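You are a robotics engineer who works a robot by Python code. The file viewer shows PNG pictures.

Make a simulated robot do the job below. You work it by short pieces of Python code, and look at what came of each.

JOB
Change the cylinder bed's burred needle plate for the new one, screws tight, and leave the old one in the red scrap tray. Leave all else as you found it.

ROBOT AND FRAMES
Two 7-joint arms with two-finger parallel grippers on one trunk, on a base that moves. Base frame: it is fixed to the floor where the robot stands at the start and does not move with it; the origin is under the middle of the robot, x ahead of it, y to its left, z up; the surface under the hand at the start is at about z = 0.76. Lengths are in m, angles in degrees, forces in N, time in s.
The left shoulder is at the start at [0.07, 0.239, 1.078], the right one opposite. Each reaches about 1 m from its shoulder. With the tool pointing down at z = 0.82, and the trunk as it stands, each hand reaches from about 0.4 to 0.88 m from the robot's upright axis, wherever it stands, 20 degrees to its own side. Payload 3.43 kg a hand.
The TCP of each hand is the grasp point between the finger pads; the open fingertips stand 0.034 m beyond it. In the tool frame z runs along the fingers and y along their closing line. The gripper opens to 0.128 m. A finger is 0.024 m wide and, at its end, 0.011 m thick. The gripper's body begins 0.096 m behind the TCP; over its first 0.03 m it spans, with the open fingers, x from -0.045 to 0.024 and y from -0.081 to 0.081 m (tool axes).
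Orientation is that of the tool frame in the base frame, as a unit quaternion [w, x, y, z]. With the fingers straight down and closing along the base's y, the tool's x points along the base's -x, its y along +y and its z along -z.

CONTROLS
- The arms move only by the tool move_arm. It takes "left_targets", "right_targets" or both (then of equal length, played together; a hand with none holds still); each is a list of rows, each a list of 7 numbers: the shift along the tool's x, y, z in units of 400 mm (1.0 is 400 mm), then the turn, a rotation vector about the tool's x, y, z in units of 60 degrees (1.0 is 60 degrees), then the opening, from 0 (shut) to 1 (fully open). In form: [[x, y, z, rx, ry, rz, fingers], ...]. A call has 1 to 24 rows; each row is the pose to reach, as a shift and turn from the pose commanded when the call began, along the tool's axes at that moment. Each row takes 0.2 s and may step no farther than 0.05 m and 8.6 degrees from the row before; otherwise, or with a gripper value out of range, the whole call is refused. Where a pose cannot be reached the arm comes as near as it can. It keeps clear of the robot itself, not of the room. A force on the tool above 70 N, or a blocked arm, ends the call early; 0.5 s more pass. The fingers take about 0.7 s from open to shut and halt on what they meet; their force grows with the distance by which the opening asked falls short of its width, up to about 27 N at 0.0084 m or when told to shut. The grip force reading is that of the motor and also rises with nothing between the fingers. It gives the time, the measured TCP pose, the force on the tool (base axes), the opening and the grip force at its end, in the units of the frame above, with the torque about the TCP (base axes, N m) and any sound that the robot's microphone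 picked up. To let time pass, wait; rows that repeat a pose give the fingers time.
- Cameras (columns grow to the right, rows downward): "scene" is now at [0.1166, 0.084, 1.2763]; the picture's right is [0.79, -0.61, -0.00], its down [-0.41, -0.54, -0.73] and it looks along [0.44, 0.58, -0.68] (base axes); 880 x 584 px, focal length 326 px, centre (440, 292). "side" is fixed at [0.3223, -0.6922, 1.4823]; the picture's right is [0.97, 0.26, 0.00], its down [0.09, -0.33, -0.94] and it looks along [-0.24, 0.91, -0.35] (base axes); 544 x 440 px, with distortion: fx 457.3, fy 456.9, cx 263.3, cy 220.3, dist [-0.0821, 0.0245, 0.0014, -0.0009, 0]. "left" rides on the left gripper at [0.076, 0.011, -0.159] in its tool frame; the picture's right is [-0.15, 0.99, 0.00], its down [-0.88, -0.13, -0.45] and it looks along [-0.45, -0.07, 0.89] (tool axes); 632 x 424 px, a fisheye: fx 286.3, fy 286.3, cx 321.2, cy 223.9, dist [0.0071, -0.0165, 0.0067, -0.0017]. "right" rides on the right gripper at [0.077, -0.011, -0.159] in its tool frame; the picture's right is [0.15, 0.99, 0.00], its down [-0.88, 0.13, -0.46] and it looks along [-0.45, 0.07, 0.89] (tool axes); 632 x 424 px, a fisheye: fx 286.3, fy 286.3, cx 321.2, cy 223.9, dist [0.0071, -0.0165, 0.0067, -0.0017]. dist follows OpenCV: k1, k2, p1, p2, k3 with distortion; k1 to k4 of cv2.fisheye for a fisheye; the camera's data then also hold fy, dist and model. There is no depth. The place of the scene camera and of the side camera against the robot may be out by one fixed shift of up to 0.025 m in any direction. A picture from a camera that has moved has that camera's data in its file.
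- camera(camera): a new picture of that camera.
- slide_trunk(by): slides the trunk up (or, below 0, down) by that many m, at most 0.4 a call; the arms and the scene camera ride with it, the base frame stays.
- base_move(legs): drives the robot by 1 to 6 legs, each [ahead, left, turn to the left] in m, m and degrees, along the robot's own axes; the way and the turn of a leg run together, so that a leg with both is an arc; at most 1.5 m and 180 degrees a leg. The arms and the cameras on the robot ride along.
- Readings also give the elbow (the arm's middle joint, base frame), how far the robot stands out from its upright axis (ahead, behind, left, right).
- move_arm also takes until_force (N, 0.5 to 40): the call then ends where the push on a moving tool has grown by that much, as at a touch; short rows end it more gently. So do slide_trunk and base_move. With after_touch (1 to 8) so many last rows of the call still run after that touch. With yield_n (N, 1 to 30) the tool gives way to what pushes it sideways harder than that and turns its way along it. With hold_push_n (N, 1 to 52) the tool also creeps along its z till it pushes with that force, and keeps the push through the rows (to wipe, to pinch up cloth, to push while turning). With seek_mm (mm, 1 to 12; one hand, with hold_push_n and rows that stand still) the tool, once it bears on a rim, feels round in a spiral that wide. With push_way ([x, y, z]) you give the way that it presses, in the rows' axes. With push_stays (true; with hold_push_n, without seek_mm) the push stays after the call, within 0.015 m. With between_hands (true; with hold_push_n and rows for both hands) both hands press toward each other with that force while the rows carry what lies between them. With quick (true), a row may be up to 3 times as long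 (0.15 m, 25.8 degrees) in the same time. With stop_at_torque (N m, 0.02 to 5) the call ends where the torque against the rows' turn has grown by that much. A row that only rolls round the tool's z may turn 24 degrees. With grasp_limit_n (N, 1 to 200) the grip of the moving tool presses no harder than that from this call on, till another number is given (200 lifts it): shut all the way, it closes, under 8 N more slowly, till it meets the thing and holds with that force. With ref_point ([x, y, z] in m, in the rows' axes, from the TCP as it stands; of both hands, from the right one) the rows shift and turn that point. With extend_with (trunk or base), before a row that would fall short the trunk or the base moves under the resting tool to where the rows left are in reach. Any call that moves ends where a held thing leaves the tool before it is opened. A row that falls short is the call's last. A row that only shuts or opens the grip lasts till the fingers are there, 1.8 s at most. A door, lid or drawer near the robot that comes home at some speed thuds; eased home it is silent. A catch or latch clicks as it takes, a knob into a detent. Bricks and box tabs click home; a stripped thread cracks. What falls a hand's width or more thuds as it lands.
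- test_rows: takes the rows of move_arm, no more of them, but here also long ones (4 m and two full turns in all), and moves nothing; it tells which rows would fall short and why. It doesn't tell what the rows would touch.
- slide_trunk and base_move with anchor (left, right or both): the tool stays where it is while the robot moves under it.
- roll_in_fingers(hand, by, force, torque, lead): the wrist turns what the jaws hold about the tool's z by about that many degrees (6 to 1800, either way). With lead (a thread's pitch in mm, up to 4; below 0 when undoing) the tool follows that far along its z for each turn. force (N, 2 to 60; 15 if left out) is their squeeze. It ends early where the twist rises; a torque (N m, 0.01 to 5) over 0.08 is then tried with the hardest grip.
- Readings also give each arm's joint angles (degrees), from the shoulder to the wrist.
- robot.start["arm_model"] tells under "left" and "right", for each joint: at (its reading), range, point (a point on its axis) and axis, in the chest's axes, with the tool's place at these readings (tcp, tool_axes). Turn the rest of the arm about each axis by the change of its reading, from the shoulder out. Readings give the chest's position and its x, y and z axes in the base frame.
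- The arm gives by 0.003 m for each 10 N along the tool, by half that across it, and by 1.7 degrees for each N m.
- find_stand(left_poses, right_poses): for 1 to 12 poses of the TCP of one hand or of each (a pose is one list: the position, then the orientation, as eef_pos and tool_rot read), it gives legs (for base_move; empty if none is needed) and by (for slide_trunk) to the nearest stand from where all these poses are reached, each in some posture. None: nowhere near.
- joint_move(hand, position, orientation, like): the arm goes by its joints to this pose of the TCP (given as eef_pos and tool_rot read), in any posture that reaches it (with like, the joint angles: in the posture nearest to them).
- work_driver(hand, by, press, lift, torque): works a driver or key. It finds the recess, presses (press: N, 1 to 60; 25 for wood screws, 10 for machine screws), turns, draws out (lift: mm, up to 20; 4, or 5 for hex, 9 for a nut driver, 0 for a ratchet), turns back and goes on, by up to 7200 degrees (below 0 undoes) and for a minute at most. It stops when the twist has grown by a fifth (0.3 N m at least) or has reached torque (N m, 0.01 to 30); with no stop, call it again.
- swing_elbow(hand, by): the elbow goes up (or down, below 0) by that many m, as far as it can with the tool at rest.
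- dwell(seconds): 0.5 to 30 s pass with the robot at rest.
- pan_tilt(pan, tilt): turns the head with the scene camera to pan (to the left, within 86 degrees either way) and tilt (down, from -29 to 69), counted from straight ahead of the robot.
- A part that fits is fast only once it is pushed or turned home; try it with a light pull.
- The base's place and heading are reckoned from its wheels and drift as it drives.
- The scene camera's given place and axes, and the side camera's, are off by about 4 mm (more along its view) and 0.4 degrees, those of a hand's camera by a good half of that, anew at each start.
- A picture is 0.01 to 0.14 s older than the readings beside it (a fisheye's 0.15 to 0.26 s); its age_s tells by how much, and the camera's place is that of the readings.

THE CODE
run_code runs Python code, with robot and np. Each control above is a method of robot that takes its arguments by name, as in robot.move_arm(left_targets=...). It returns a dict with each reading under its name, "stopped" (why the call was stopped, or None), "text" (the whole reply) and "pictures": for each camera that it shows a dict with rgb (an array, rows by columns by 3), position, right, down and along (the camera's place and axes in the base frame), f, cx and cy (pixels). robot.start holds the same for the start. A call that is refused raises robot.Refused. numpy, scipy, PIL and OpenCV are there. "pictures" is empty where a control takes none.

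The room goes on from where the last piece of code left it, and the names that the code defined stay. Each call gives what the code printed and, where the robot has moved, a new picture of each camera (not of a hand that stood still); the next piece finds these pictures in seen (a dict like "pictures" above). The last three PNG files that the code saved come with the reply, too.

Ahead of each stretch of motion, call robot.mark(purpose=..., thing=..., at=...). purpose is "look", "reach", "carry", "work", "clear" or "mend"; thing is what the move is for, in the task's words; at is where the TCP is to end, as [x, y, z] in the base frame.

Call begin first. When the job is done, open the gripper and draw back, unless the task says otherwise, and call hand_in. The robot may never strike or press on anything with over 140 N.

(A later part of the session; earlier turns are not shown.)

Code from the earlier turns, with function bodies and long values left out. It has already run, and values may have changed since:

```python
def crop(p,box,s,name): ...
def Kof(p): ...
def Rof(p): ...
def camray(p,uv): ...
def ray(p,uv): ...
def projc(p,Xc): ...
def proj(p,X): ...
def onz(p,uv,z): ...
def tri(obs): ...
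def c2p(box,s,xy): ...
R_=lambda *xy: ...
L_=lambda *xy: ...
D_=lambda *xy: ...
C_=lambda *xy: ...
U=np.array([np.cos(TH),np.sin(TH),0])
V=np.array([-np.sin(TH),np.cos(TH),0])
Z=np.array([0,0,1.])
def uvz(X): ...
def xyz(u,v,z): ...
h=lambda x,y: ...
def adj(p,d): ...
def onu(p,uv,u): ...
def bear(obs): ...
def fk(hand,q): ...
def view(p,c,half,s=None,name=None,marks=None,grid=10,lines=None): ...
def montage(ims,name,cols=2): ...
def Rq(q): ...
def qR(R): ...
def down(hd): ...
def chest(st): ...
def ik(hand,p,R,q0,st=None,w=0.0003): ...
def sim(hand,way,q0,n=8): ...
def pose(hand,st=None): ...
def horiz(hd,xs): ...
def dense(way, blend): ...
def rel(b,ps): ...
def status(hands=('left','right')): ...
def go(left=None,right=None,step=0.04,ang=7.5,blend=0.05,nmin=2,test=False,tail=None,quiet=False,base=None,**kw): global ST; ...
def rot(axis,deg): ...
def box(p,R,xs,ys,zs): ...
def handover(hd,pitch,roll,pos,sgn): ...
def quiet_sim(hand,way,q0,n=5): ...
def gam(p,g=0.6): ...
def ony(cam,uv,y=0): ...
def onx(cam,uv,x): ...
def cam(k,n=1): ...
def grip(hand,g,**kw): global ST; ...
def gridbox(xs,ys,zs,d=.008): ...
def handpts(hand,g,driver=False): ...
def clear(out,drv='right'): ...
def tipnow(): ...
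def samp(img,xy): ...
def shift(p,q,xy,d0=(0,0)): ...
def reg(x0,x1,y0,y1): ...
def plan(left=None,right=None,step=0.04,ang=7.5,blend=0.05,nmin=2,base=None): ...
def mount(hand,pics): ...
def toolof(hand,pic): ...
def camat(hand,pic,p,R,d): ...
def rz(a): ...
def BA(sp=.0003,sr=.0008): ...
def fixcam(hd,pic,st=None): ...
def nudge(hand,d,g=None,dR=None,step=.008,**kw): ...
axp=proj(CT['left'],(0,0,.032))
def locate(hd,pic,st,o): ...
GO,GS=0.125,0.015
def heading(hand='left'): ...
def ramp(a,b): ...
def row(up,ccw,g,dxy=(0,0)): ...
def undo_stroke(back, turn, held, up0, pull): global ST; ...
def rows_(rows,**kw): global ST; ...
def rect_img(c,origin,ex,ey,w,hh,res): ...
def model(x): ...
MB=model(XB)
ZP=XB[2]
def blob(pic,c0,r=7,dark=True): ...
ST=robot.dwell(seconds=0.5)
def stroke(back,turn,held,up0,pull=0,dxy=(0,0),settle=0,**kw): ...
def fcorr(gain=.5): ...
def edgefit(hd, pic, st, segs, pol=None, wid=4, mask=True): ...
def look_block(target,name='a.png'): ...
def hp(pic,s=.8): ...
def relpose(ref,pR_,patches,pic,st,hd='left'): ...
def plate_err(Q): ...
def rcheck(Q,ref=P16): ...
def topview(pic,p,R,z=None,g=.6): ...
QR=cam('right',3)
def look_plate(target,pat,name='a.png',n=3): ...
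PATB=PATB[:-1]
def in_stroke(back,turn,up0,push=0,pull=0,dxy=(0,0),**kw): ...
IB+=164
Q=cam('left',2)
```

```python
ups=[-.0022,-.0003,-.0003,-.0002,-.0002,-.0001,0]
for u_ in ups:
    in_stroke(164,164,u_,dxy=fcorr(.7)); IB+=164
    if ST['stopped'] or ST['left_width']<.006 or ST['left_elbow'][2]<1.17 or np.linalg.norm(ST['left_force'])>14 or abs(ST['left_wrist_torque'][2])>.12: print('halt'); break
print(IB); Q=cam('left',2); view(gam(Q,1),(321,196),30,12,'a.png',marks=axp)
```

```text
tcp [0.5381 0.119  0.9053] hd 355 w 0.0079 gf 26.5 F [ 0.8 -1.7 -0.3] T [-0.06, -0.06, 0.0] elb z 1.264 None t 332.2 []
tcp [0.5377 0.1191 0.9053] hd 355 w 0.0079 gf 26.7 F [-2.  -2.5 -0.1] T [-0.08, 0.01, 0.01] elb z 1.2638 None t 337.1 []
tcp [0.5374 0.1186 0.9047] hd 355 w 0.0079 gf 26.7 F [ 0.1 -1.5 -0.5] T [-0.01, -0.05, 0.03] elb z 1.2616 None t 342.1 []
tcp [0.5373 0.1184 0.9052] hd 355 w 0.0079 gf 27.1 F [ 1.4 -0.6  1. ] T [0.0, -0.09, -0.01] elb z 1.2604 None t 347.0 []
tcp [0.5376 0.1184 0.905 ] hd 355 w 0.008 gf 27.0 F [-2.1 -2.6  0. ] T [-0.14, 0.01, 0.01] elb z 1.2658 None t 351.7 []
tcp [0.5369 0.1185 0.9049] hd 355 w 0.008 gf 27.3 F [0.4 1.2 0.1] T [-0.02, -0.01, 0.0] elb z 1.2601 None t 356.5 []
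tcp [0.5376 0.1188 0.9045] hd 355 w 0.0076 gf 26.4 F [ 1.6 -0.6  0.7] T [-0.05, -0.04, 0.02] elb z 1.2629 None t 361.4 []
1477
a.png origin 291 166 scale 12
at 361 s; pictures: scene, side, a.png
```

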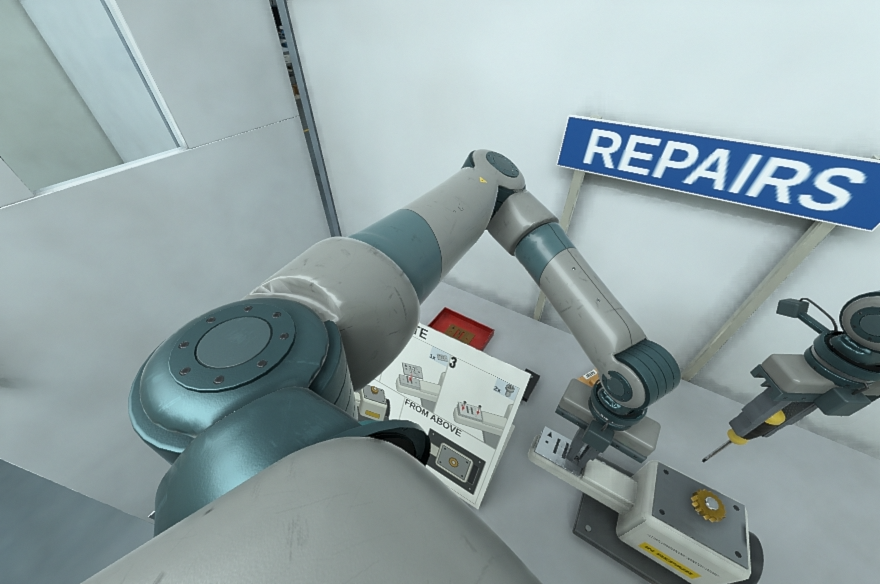

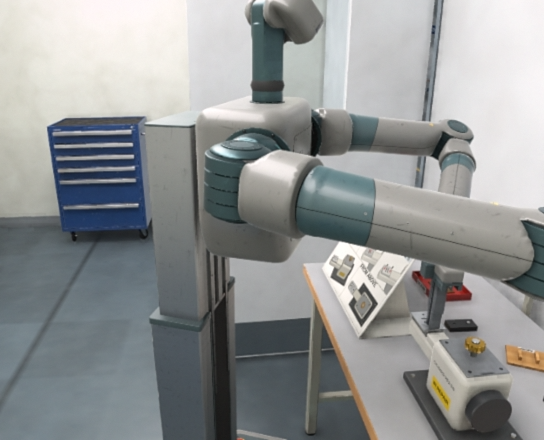

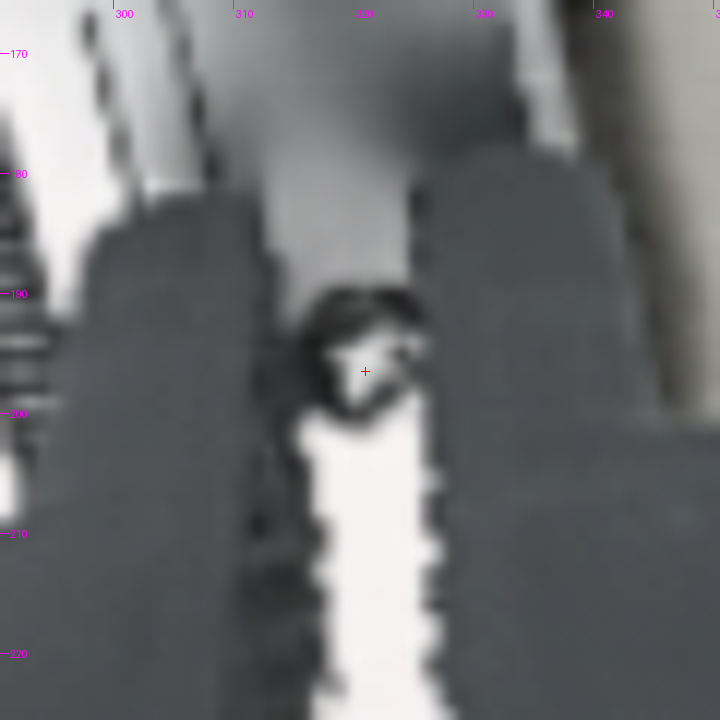

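```python
robot.mark(purpose="clear",thing="needle plate screw",at=(pose('left')[0]+.025*Z).tolist())
rows_([row(0,0,GO)])
p,R=pose('left')
Lw=[(p+.028*Z,R,GO),(xyz(.69,.15,.925),down(60),.15),(MB['h2']+(.034+.04)*Z,down(88),.15),(MB['h2']+(.034+.009)*Z,down(90),.15)]
out=plan(left=Lw,blend=.02,step=.03)[0]; res=clear(out); print(np.array([np.r_[uvz(x[0]),x[2]] for x in out['left'][:3]]))
if min(res['left-card'])>.02:
    robot.mark(purpose="reach",thing="needle plate screw",at=(MB['h2']+.035*Z).tolist())
    _=go(left=Lw,blend=.02,step=.03); e=look_block('h2')
    QR2=cam('right',3); montage([view(gam(x,.9),(96,152),(34,38),9) for x in (QR,QR2)],'b.png')
```

```text
tcp [0.5374 0.1194 0.9046] hd 355 w 0.0156 gf 0.1 F [ 0.1 -0.5  0.5] T [0.0, -0.04, -0.03] elb z 1.2632 None t 361.9 []
{'left-card': (0.049, 2), 'left-machine': (0.084, 0), 'left-sign': (0.147, 15), 'hands': (0.102, 6)} hands [0.111 0.118 0.117 0.112 0.111 0.107 0.102 0.104 0.114 0.123 0.141 0.164 0.184 0.203 0.222 0.228 0.23 ]
[[0.5374 0.1194 0.9175 0.125 ]
 [0.5489 0.1217 0.9315 0.1269]
 [0.5656 0.125  0.9312 0.1296]]
left uvz [0.7229 0.2588 0.8189] z [-0.0028  0.0005 -1.    ] xhead 89.6 w 0.0187 gf 0.0 F [-0.2  0.7  0.3] T [0.04, 0.0, -0.03] 
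   q [78.3, 48.4, -111.1, 99.7, 75.7, -62.4, -12.9] elbow [0.6226 0.5398 1.2209]
t 365.9 stopped None chest [0.0251, 0.1897, 1.295]
>> left joints allow a turn about the tool's z of: [160.0, -190.0]
tips [0.7212 0.2603 0.7844] corr [-0.0008  0.0009 -0.0005] n 32 rms px 0.13
hole in tool [-0.0019  0.0001  0.0436]
a.png origin 233 158 scale 9
at 366 s; pictures: scene, left, side, a.png, b.png
```

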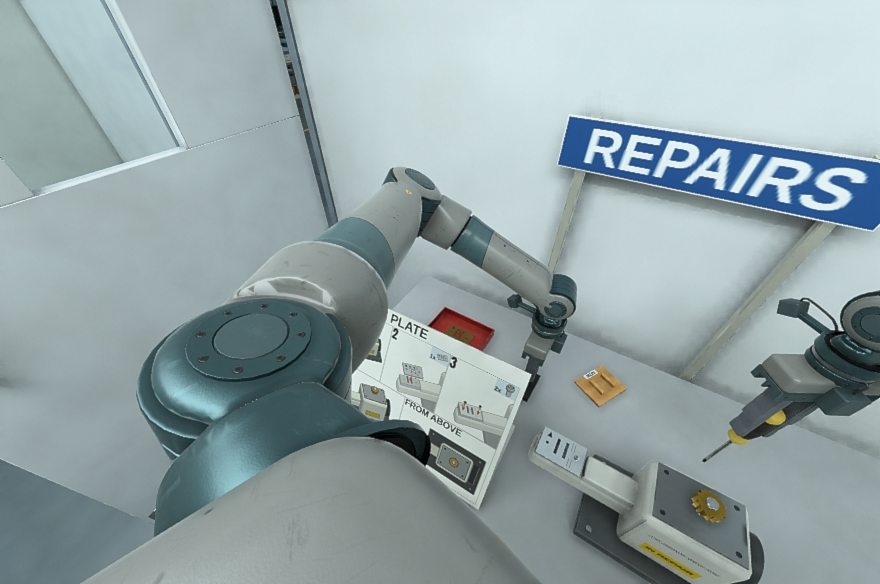

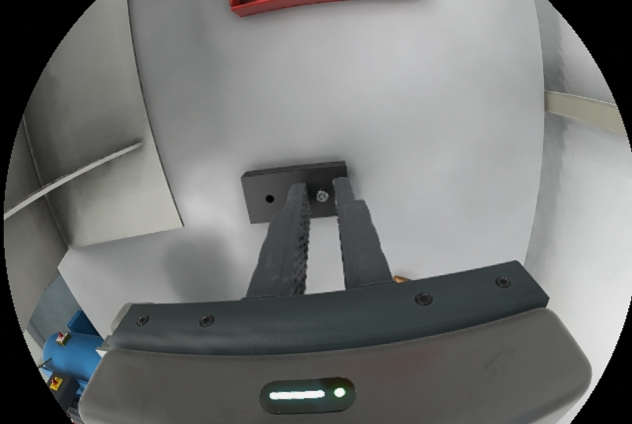

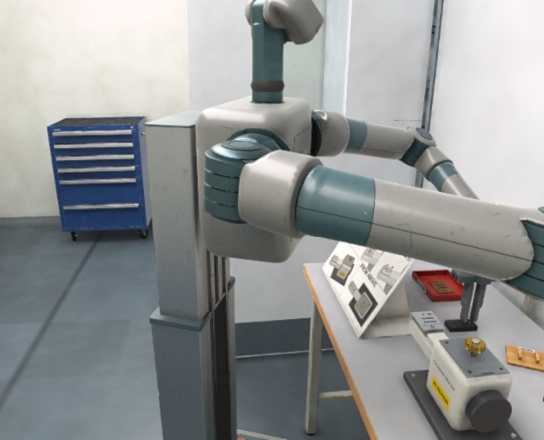

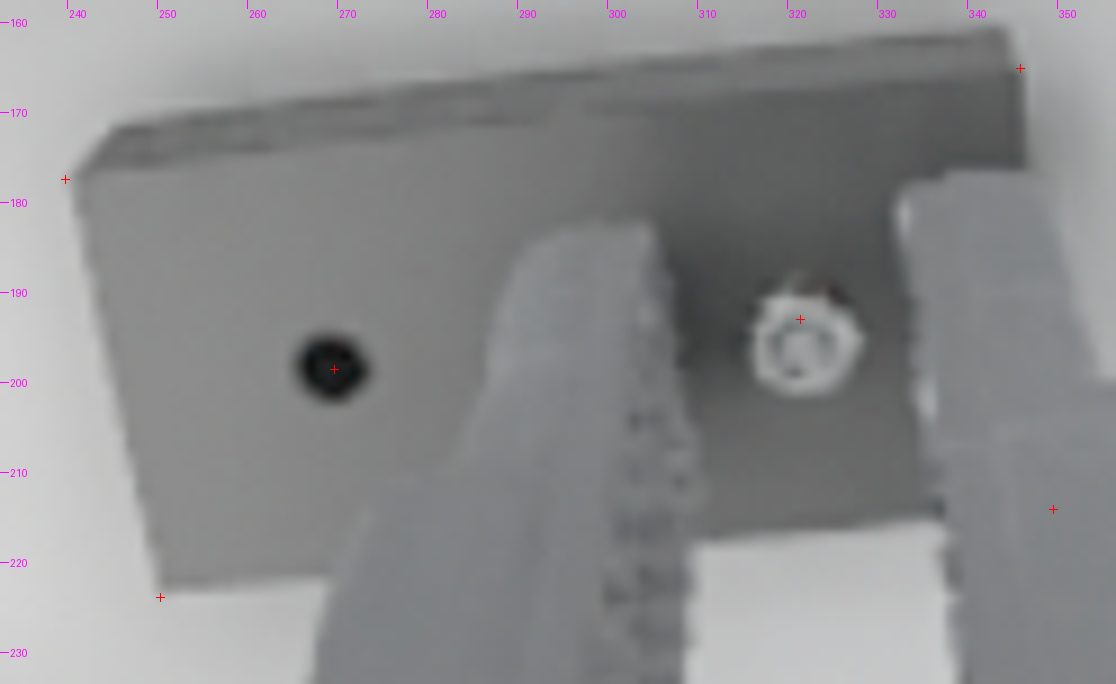

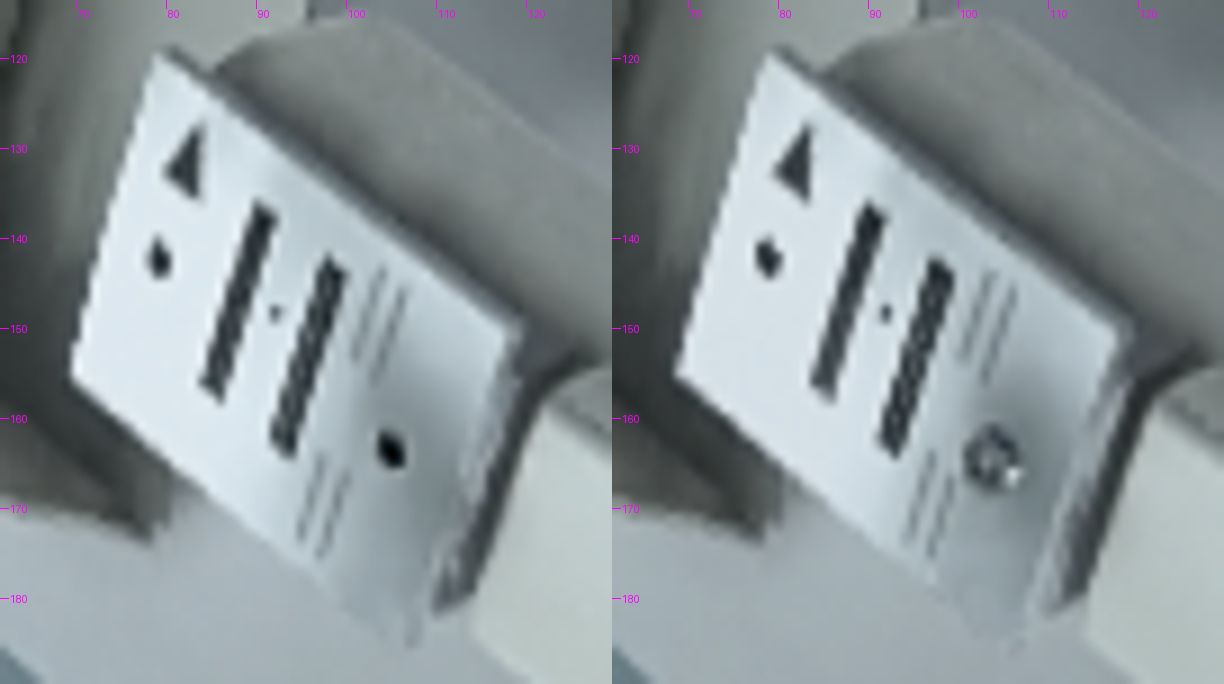

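```python
rows_([row(-z_,0,GO,(-.0022,.0003)) for z_ in (.002,.005,.007,.0078,.0085,.0092,.0099,.0106)],until_force=2)
e=look_block('h2','b.png')
if e[2]<.0356 and abs(e[1])<.0015 and abs(e[0]-.0007)<.0016:
    rows_([row(.0003,0,GO),row(.0003,0,GS)] if ST['stopped'] else [row(0,0,GS)])
    robot.mark(purpose="carry",thing="needle plate screw",at=(MB['pA']+.038*Z).tolist())
    rows_([row(z_,0,GS) for z_ in (.002,.005,.009,.014)],until_force=5)
    if not ST['stopped'] and ST['left_width']>.006:
        p,R=pose('left')
        Lw=[(p+.03*Z-.01*V,R,GS),(xyz(.68,.165,.93),down(90),GS),(MB['pA']+.064*Z+.012*U-.005*V,down(90),GS),(MB['pA']+(.034+.015)*Z,down(90),GS)]
        res=clear(plan(left=Lw,blend=.03,step=.035)[0])
        if min(res['left-card'])>.02:
            _=go(left=Lw,blend=.03,step=.035)
            P32={k:cam(k,4) for k in ('left','side')}; c=fixcam('left',P32['left'],ST)[0]
            view(gam(P32['left'],.8),(322,210),(55,60),8,'a.png',marks=proj(c,[MB['pA'],MB['pB']]))
```

```text
tcp [0.7211 0.2549 0.8098] hd 90 w 0.0153 gf 0.1 F [ 0.4 -0.   2. ] T [-0.03, 0.02, -0.03] elb z 1.2127 stopped in row 6 (left hand): the force on the tool changed by as much as was asked; the commanded pose now lies on the row's line, as far along as the tool got t 367.6 ["stopped in row 6 (left hand): the force on the tool changed by as much as was asked; the commanded pose now lies on the row's line, as far along as the tool got"]
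tips [0.7207 0.2575 0.7749] corr [-0.0008  0.0009 -0.0011] n 32 rms px 0.16
hole in tool [0.001  0.0005 0.0341]
b.png origin 232 159 scale 9
tcp [0.721  0.2555 0.8103] hd 90 w 0.0079 gf 27.6 F [-0.   0.2  0.3] T [-0.02, 0.02, 0.0] elb z 1.216 None t 368.3 []
tcp [0.722  0.2565 0.8251] hd 90 w 0.0079 gf 26.6 F [ 0.1 -0.1  0.1] T [-0.01, -0.04, -0.01] elb z 1.2223 None t 369.8 []
{'left-card': (0.04, 9), 'left-machine': (0.143, 6), 'left-sign': (0.147, 0), 'hands': (0.147, 5)} hands [0.22  0.205 0.185 0.167 0.148 0.147 0.155 0.168 0.182 0.191]
left uvz [0.5384 0.172  0.9184] z [ 0.0005  0.0028 -1.    ] xhead 89.9 w 0.0079 gf 27.1 F [-0.2 -0.2  0.2] T [0.02, -0.03, 0.0] 
   q [83.6, 40.0, -109.0, 131.9, 70.2, -76.7, 26.0] elbow [0.6457 0.478  1.2463]
t 372.3 stopped None chest [0.0249, 0.1893, 1.2952]
>> left joints allow a turn about the tool's z of: [210.0, -150.0]
a.png origin 267 150 scale 8
at 372 s; pictures: scene, left, side, b.png, a.png
```

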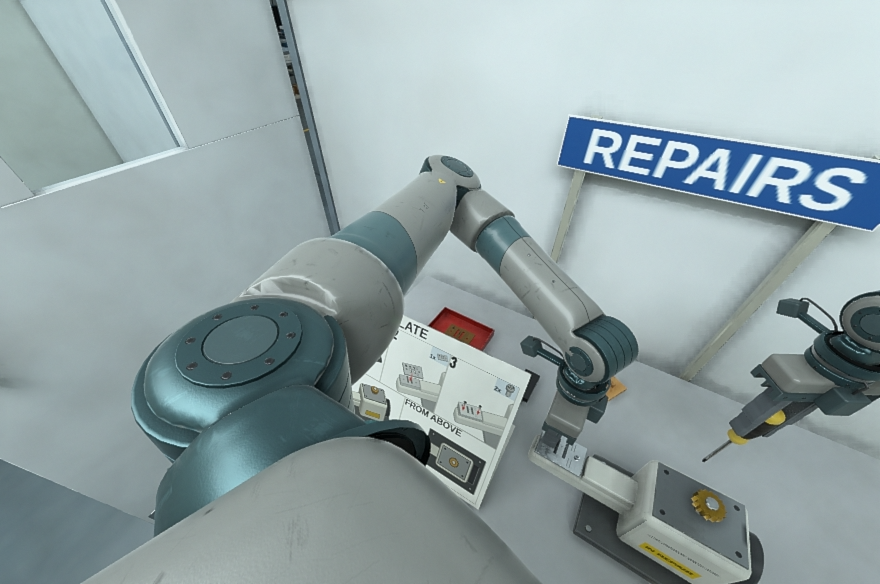

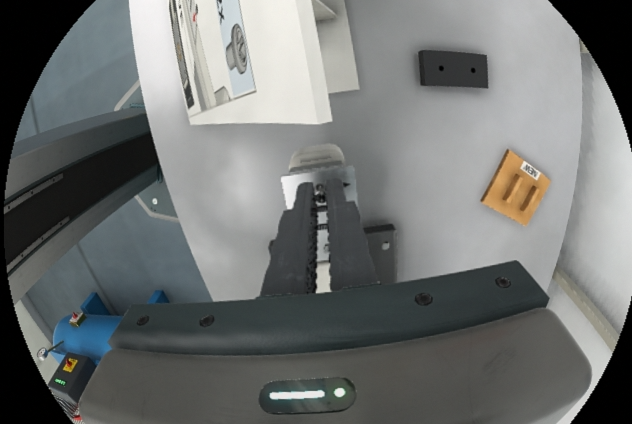

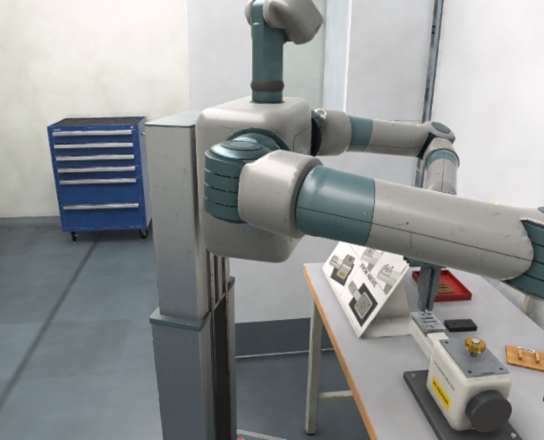

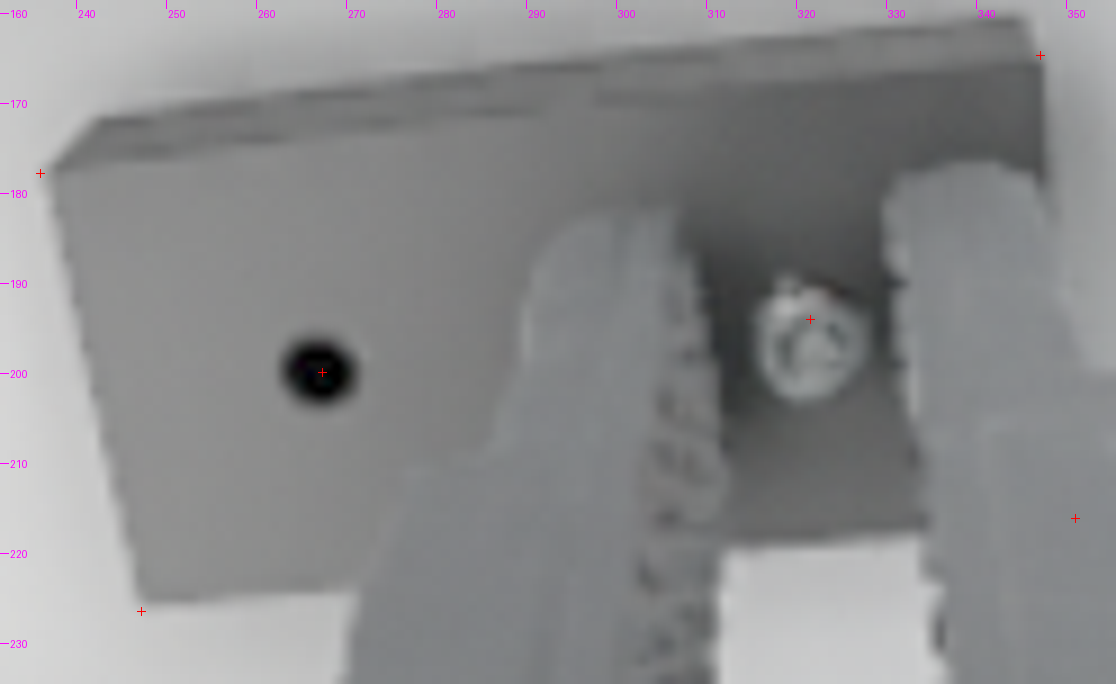

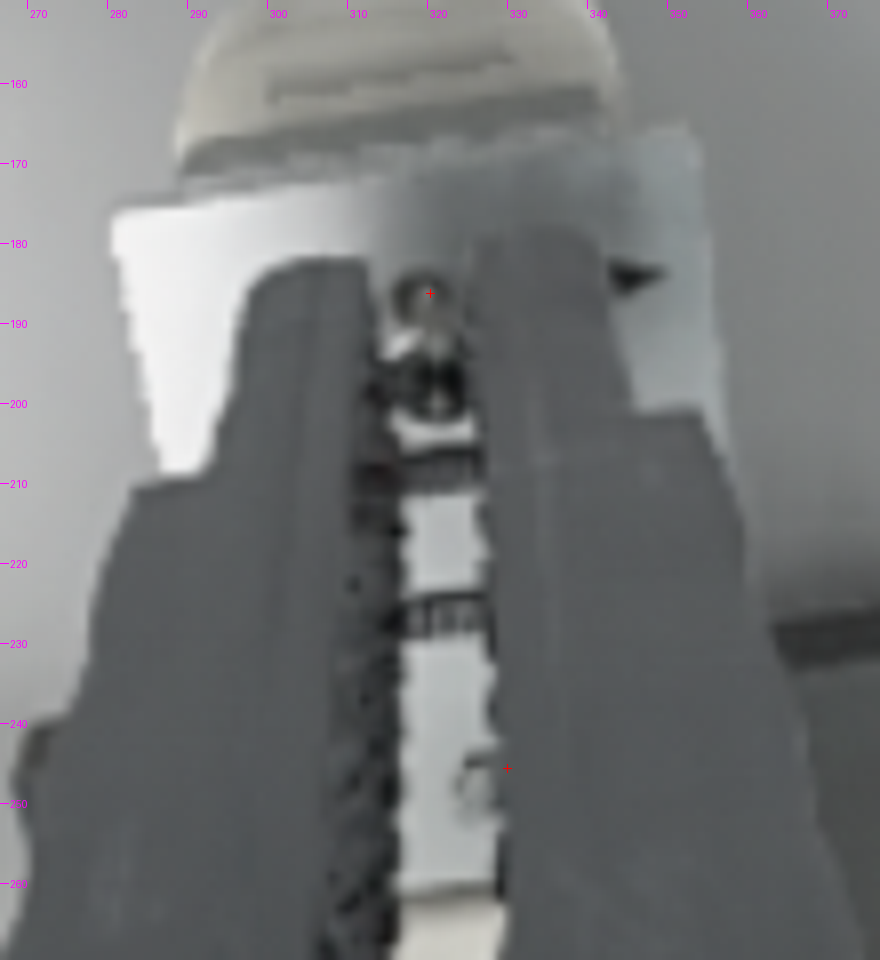

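```python
PATA=[((281,348,113,131),.842),((266,285,142,165),ZP),((486,568,128,218),.767),((140,168,182,218),.3),((344,354,152,163),ZP),((352,372,52,76),.762)]
e=look_plate('pA',PATA,'b.png',n=5)
if np.hypot(e[0]-.0009,e[1]+.0011)<.001:
    rows_([row(-.001*i,0,GS,(.0005,-.0009)) for i in range(0,15)],until_force=2.5); e=look_plate('pA',PATA)
```

```text
corr [ 0.0007 -0.0002 -0.0012] ncc [np.float64(0.43), np.float64(0.92), np.float64(0.97), np.float64(0.7), np.float64(0.93), np.float64(0.96)]
hole in tool [ 0.0014 -0.0012  0.0489] tips [0.539  0.172  0.8832] z [ 0.005   0.0046 -1.    ]
tcp [0.5364 0.175  0.9131] hd 90 w 0.0079 gf 27.1 F [-0.3 -0.1  0.5] T [0.02, 0.03, 0.0] elb z 1.2399 stopped in row 7 (left hand): the force on the tool changed by as much as was asked; the commanded pose now lies on the row's line, as far along as the tool got t 374.2 ["stopped in row 7 (left hand): the force on the tool changed by as much as was asked; the commanded pose now lies on the row's line, as far along as the tool got"]
corr [-0.001  -0.0015 -0.0005] ncc [np.float64(0.38), np.float64(0.75), np.float64(0.97), np.float64(0.68), np.float64(0.97), np.float64(0.97)]
hole in tool [0.0001 0.0019 0.0441] tips [0.5359 0.1733 0.8784] z [ 0.003   0.0051 -1.    ]
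at 374 s; pictures: scene, left, side, b.png, a.png
```

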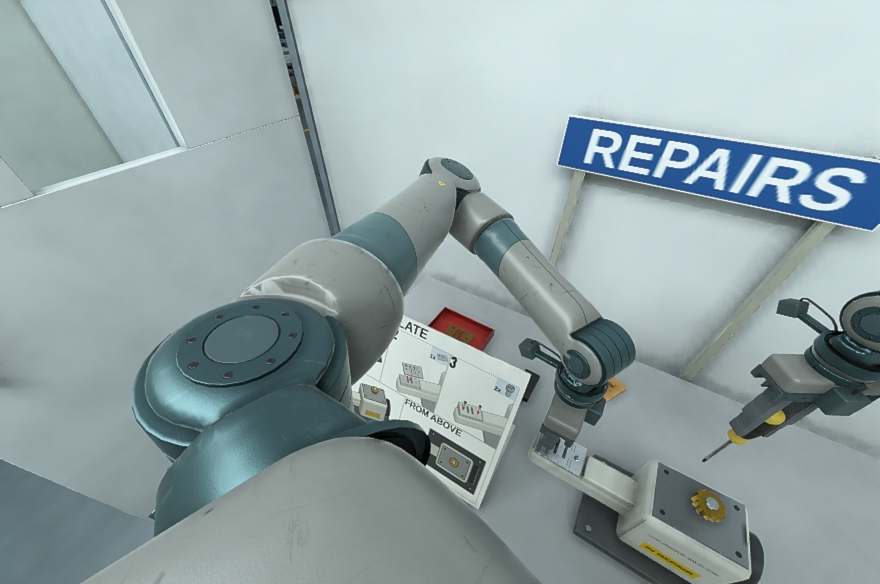

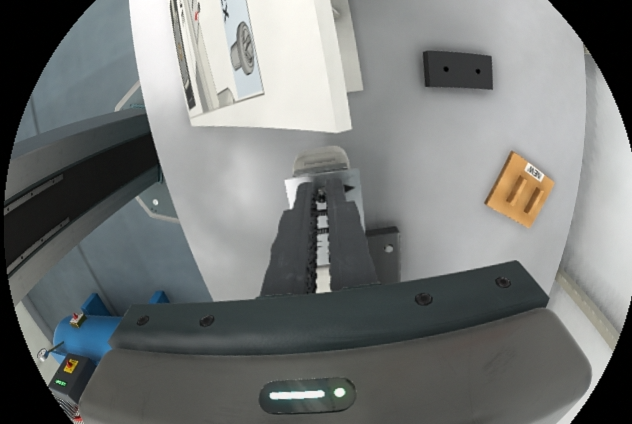

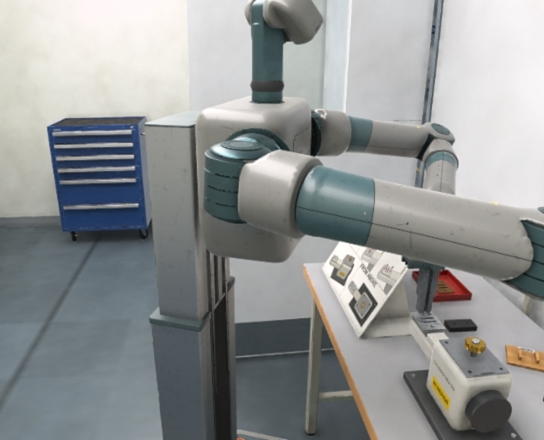

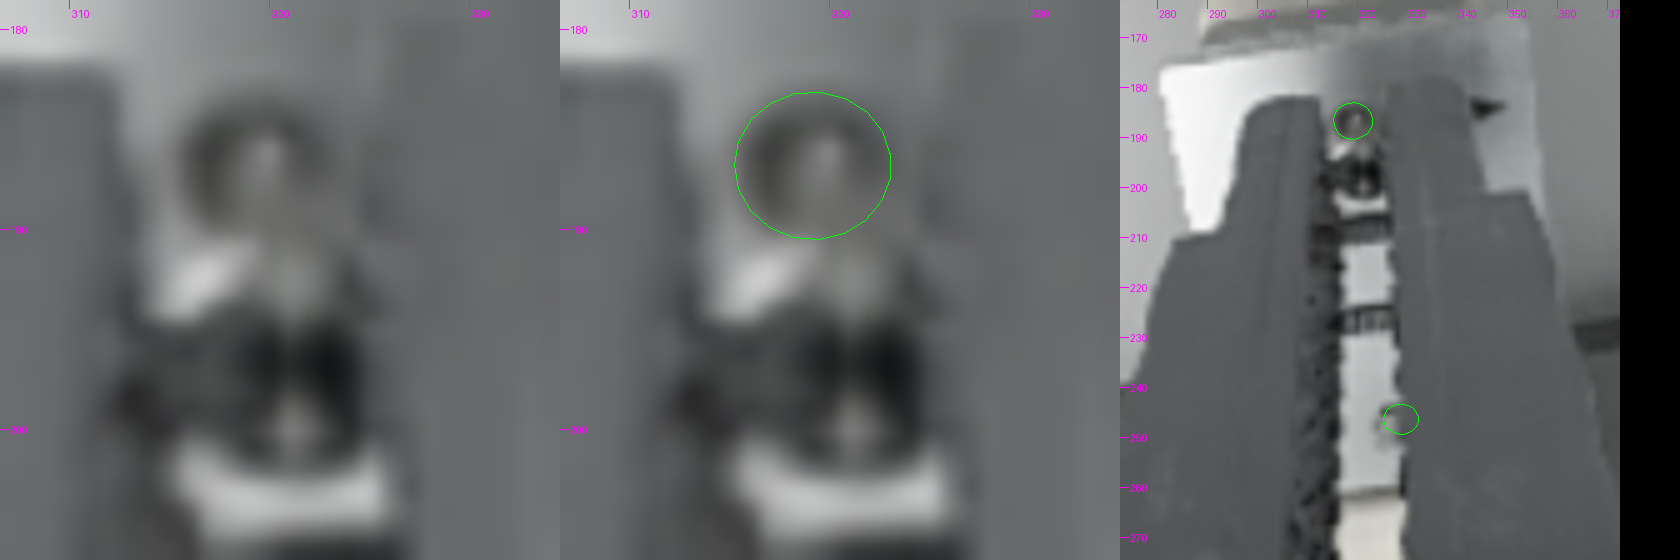

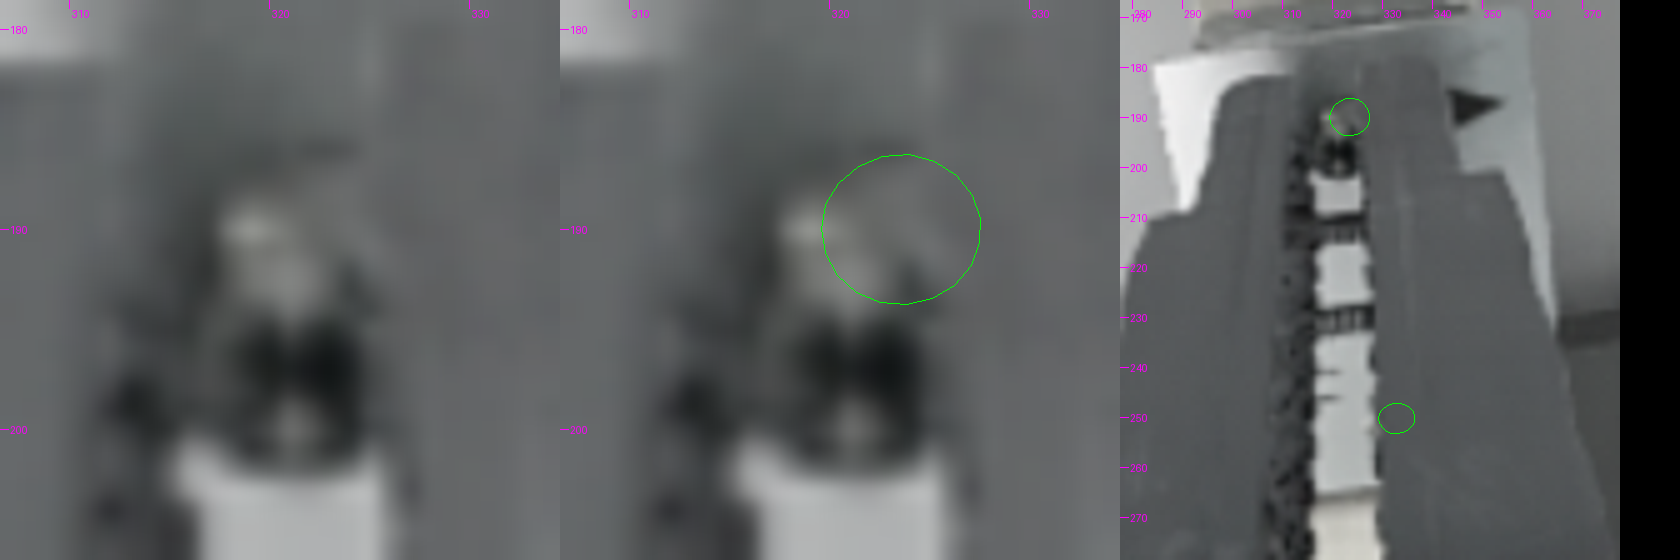

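```python
rows_([row(.0002,0,GS,(0,.001)),row(.0002,0,GS,(0,.002)),row(.0002,0,GS,(0,.002))]); e=look_plate('pA',PATA,'b.png')
dy=e[1]*.8 if abs(e[1])>.0004 else 0; dx=(e[0]-.0002)*.8 if abs(e[0]-.0002)>.0005 else 0
rows_([row(-.0008*i,0,GS,(dx,dy)) for i in range(0,11)],until_force=2.5); e=look_plate('pA',PATA)
```

```text
tcp [0.5382 0.1745 0.9141] hd 90 w 0.0079 gf 27.1 F [ 0.4 -0.1  0.6] T [0.03, 0.01, 0.0] elb z 1.2445 None t 375.1 []
corr [-0.0003 -0.001  -0.002 ] ncc [np.float64(0.41), np.float64(0.83), np.float64(0.97), np.float64(0.67), np.float64(0.94), np.float64(0.96)]
hole in tool [-0.0003 -0.0003  0.0441] tips [0.5381 0.1738 0.8785] z [ 0.0037  0.0045 -1.    ]
tcp [0.5383 0.1752 0.9088] hd 90 w 0.0079 gf 26.6 F [ 0.2 -1.2  0.1] T [-0.01, -0.01, 0.0] elb z 1.2421 stopped in row 9 (left hand): the force on the tool changed by as much as was asked; the commanded pose now lies on the row's line, as far along as the tool got t 377.5 ["stopped in row 9 (left hand): the force on the tool changed by as much as was asked; the commanded pose now lies on the row's line, as far along as the tool got"]
corr [-0.    -0.001 -0.001] ncc [np.float64(0.38), np.float64(0.85), np.float64(0.97), np.float64(0.68), np.float64(0.94), np.float64(0.97)]
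hole in tool [-0.0001 -0.0005  0.0404] tips [0.5383 0.1736 0.8748] z [ 0.003   0.0031 -1.    ]
at 378 s; pictures: scene, left, side, b.png, a.png
```

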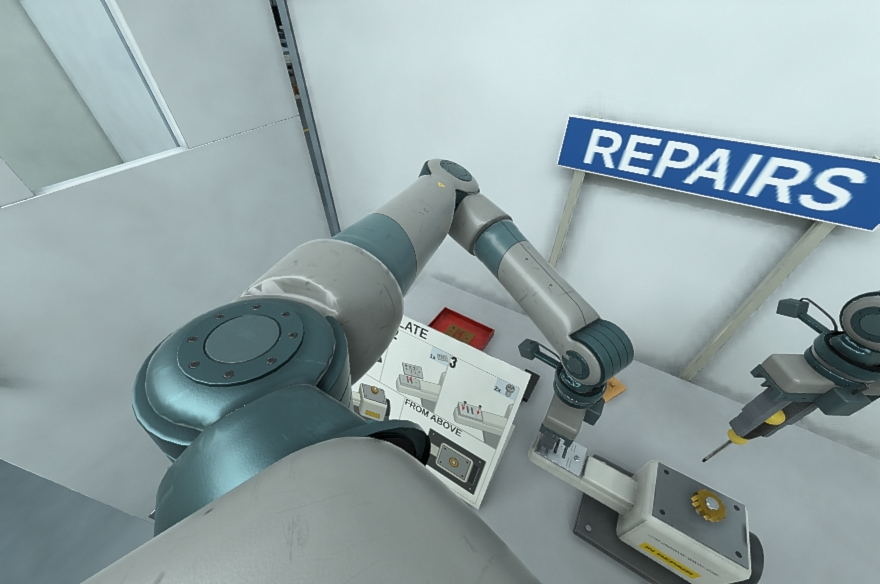

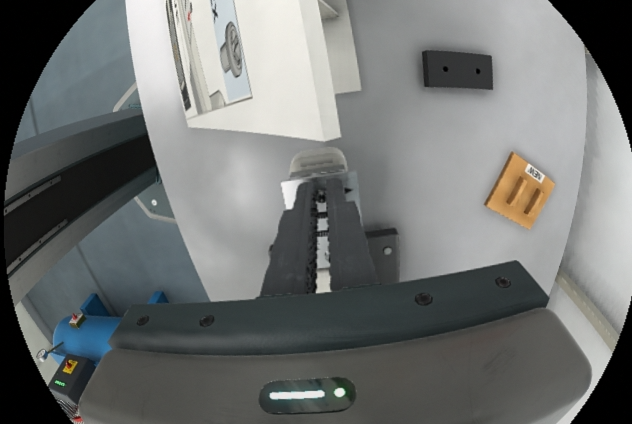

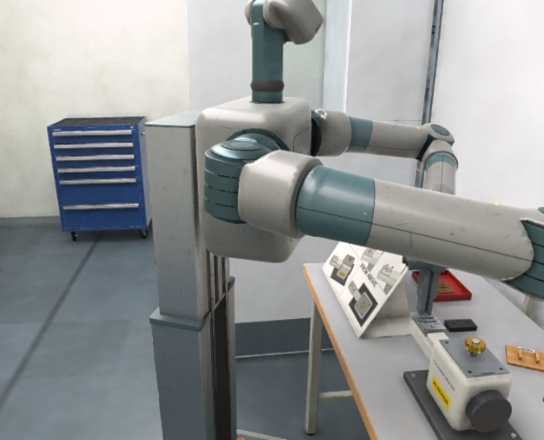

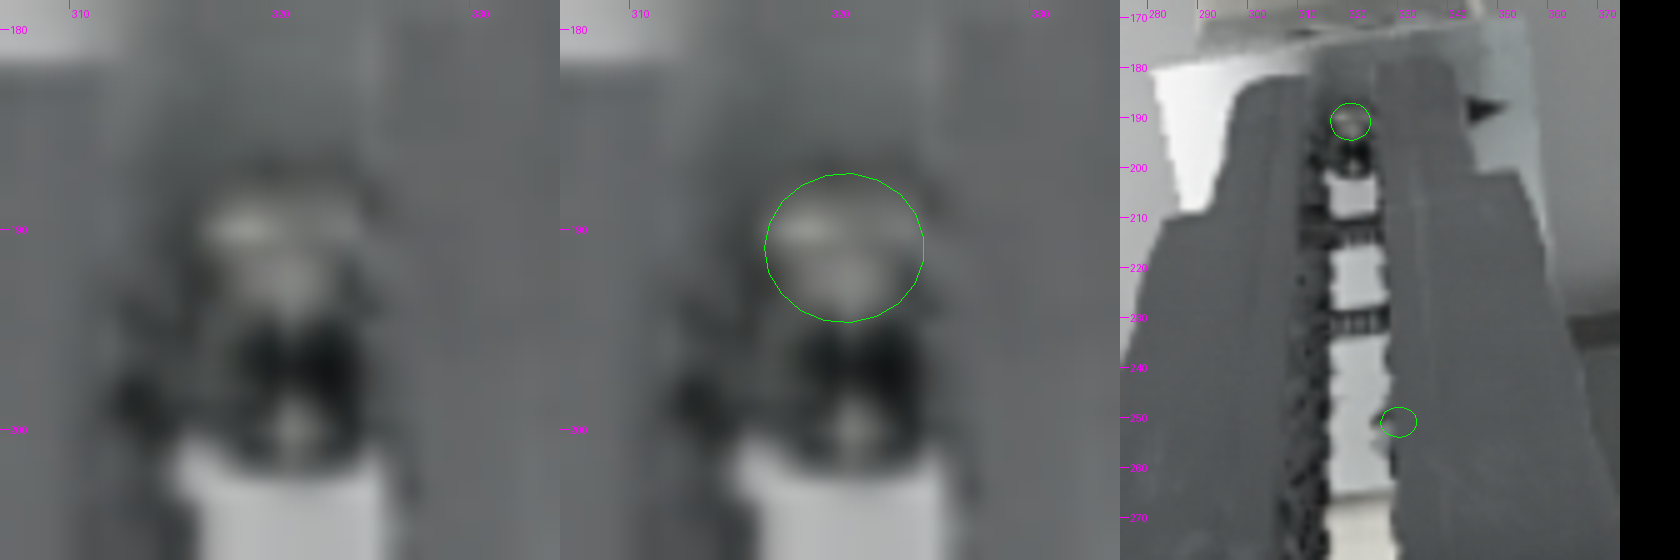

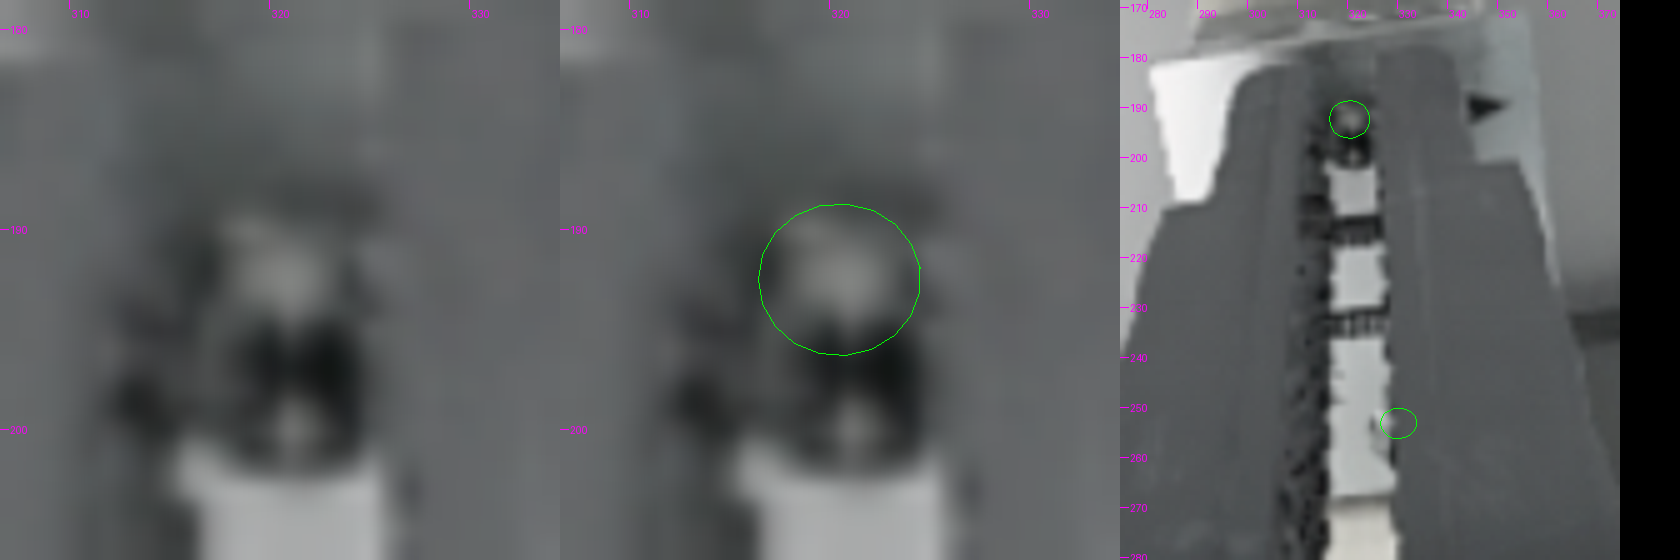

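```python
robot.mark(purpose="work",thing="needle plate screw",at=(MB['pA']+.0355*Z).tolist())
rows_([row(0,a_,GS) for a_ in ramp(0,44)+ramp(44,-49)],hold_push_n=3); IA=93; ims=[view(gam(cam('left'),.9),(321,196),18,12,marks=axp)]
f0=ST['left_force'][2]*.0003
in_stroke(93,93,max(f0-.0007,0),push=.0013,dxy=fcorr(.7)); IA+=93; ims.append(view(gam(cam('left'),.9),(321,196),18,12,marks=axp))
if ST['left_width']>.0068 and np.linalg.norm(ST['left_force'])<14:
    in_stroke(93,93,.001,push=.0013,pull=.0025,dxy=fcorr(.7)); IA+=93; ims.append(view(gam(cam('left'),.9),(321,196),18,12,marks=axp))
montage(ims,'a.png',3)
```

```text
tcp [0.5377 0.1736 0.9088] hd 41 w 0.0079 gf 26.9 F [-1.9 -2.4  1.8] T [-0.08, 0.06, 0.02] elb z 1.2505 None t 379.9 []
tcp [0.5362 0.1733 0.9038] hd 41 w 0.0079 gf 27.0 F [-3.7 -0.9  2. ] T [-0.04, 0.12, -0.03] elb z 1.2482 None t 383.8 []
tcp [0.5376 0.1736 0.9047] hd 41 w 0.0079 gf 26.5 F [-1.2 -0.3 -7.5] T [-0.01, 0.07, 0.03] elb z 1.2495 None t 388.8 []
at 389 s; pictures: scene, left, side, a.png
```

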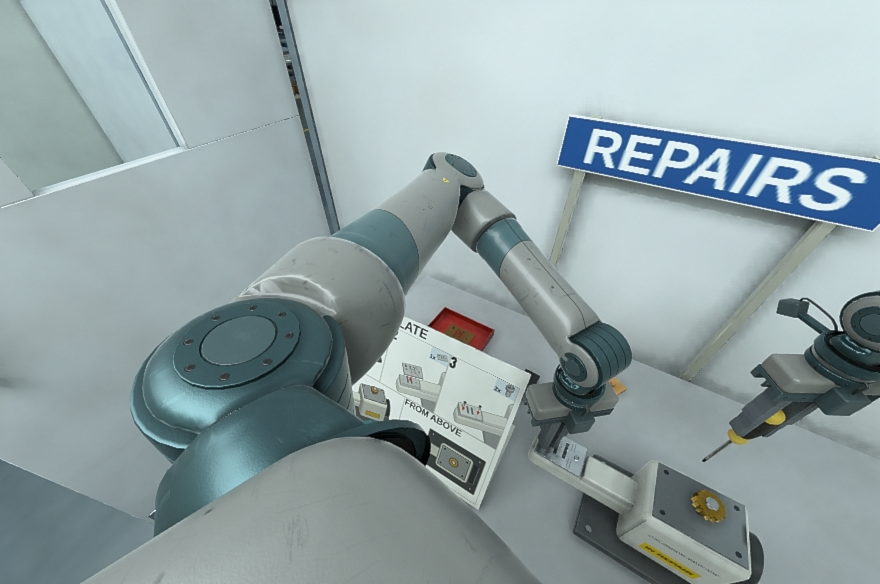

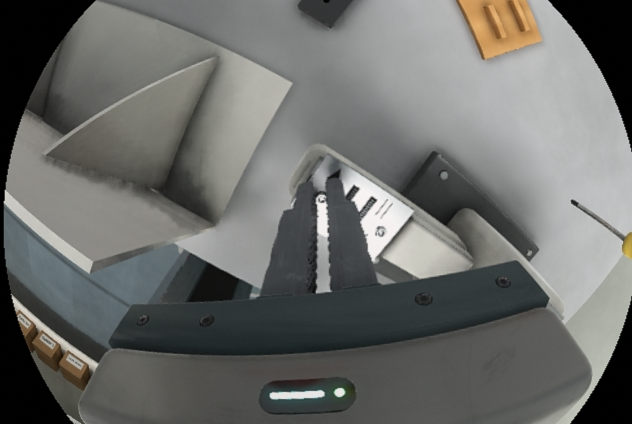

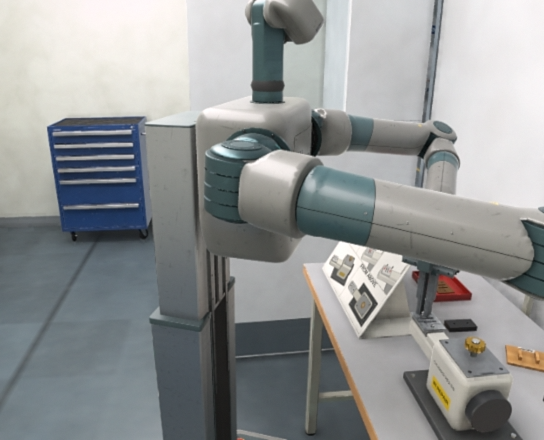

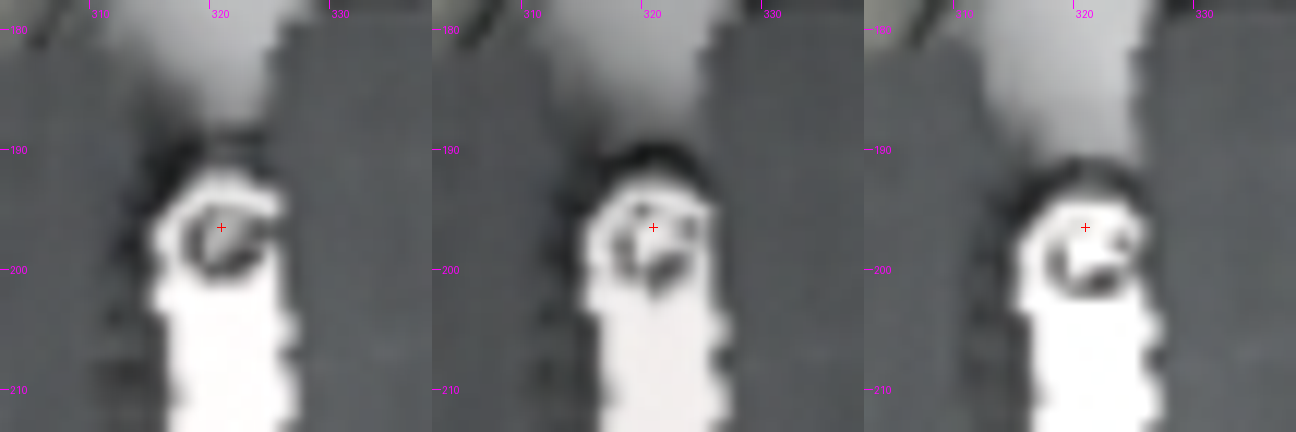

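```python
ups=[-.0025]+[-.0001]*8+[0]*5
for u_ in ups:
    in_stroke(93,93,u_,dxy=fcorr(.7)); IA+=93
    if ST['stopped'] or ST['left_width']<.006 or ST['left_elbow'][2]<1.17 or np.linalg.norm(ST['left_force'])>12 or abs(ST['left_wrist_torque'][2])>.1 or not 37<heading()<45: print('halt'); break
print(IA); Q=cam('left',3); view(gam(Q,1),(350,205),(66,56),7,'a.png',marks=axp)
```

```text
tcp [0.5361 0.172  0.904 ] hd 41 w 0.0079 gf 27.2 F [-2.6 -2.  -0.2] T [-0.12, 0.03, 0.0] elb z 1.2509 None t 392.5 []
tcp [0.5371 0.1734 0.9053] hd 41 w 0.0079 gf 26.8 F [2.4 0.1 0.4] T [0.01, -0.1, 0.02] elb z 1.2498 None t 396.2 []
tcp [0.5365 0.173  0.9049] hd 41 w 0.008 gf 27.0 F [-0.1  0.1  0. ] T [0.03, 0.01, -0.04] elb z 1.2455 None t 399.7 []
tcp [0.5364 0.1732 0.9046] hd 41 w 0.008 gf 27.2 F [-1.6 -3.4  0.1] T [-0.05, 0.02, 0.02] elb z 1.2453 None t 403.5 []
tcp [0.5361 0.1729 0.9047] hd 41 w 0.0079 gf 26.6 F [-0.2 -1.4 -0.5] T [-0.05, -0.05, 0.04] elb z 1.2455 None t 407.0 []
tcp [0.5363 0.1743 0.9033] hd 41 w 0.0079 gf 26.6 F [-1.1  2.5  0.5] T [-0.01, 0.06, -0.02] elb z 1.2468 None t 410.9 []
tcp [0.5366 0.1747 0.9033] hd 41 w 0.0079 gf 27.5 F [ 1.5 -1.7  0.1] T [-0.06, -0.05, 0.01] elb z 1.2407 None t 414.4 []
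tcp [0.537  0.1739 0.9048] hd 41 w 0.0079 gf 26.9 F [-0.4  0.9 -0.3] T [0.01, 0.02, 0.01] elb z 1.2469 None t 418.0 []
tcp [0.537  0.1739 0.9048] hd 41 w 0.0079 gf 26.5 F [-0.4 -0.   0.2] T [0.03, 0.02, 0.02] elb z 1.2456 None t 421.7 []
tcp [0.5361 0.1727 0.9041] hd 41 w 0.0079 gf 26.6 F [-2.5 -2.3  0.2] T [-0.12, 0.07, 0.02] elb z 1.2458 None t 425.2 []
tcp [0.5368 0.1727 0.904 ] hd 41 w 0.0074 gf 26.8 F [-0.6  0.2  0.4] T [0.0, 0.08, 0.02] elb z 1.2458 None t 428.9 []
tcp [0.5369 0.1725 0.9037] hd 41 w 0.0074 gf 26.7 F [-0.8  0.3  1.9] T [0.03, 0.0, 0.0] elb z 1.2476 None t 432.6 []
tcp [0.5356 0.1725 0.904 ] hd 41 w 0.0074 gf 27.2 F [-1.1  1.  -0.9] T [0.04, 0.07, 0.01] elb z 1.2456 None t 436.5 []
tcp [0.537  0.1733 0.9041] hd 41 w 0.0074 gf 26.8 F [-1.4  1.3 -0.5] T [-0.01, 0.05, 0.03] elb z 1.2449 None t 440.2 []
1581
a.png origin 284 149 scale 7
at 440 s; pictures: scene, side, a.png
```

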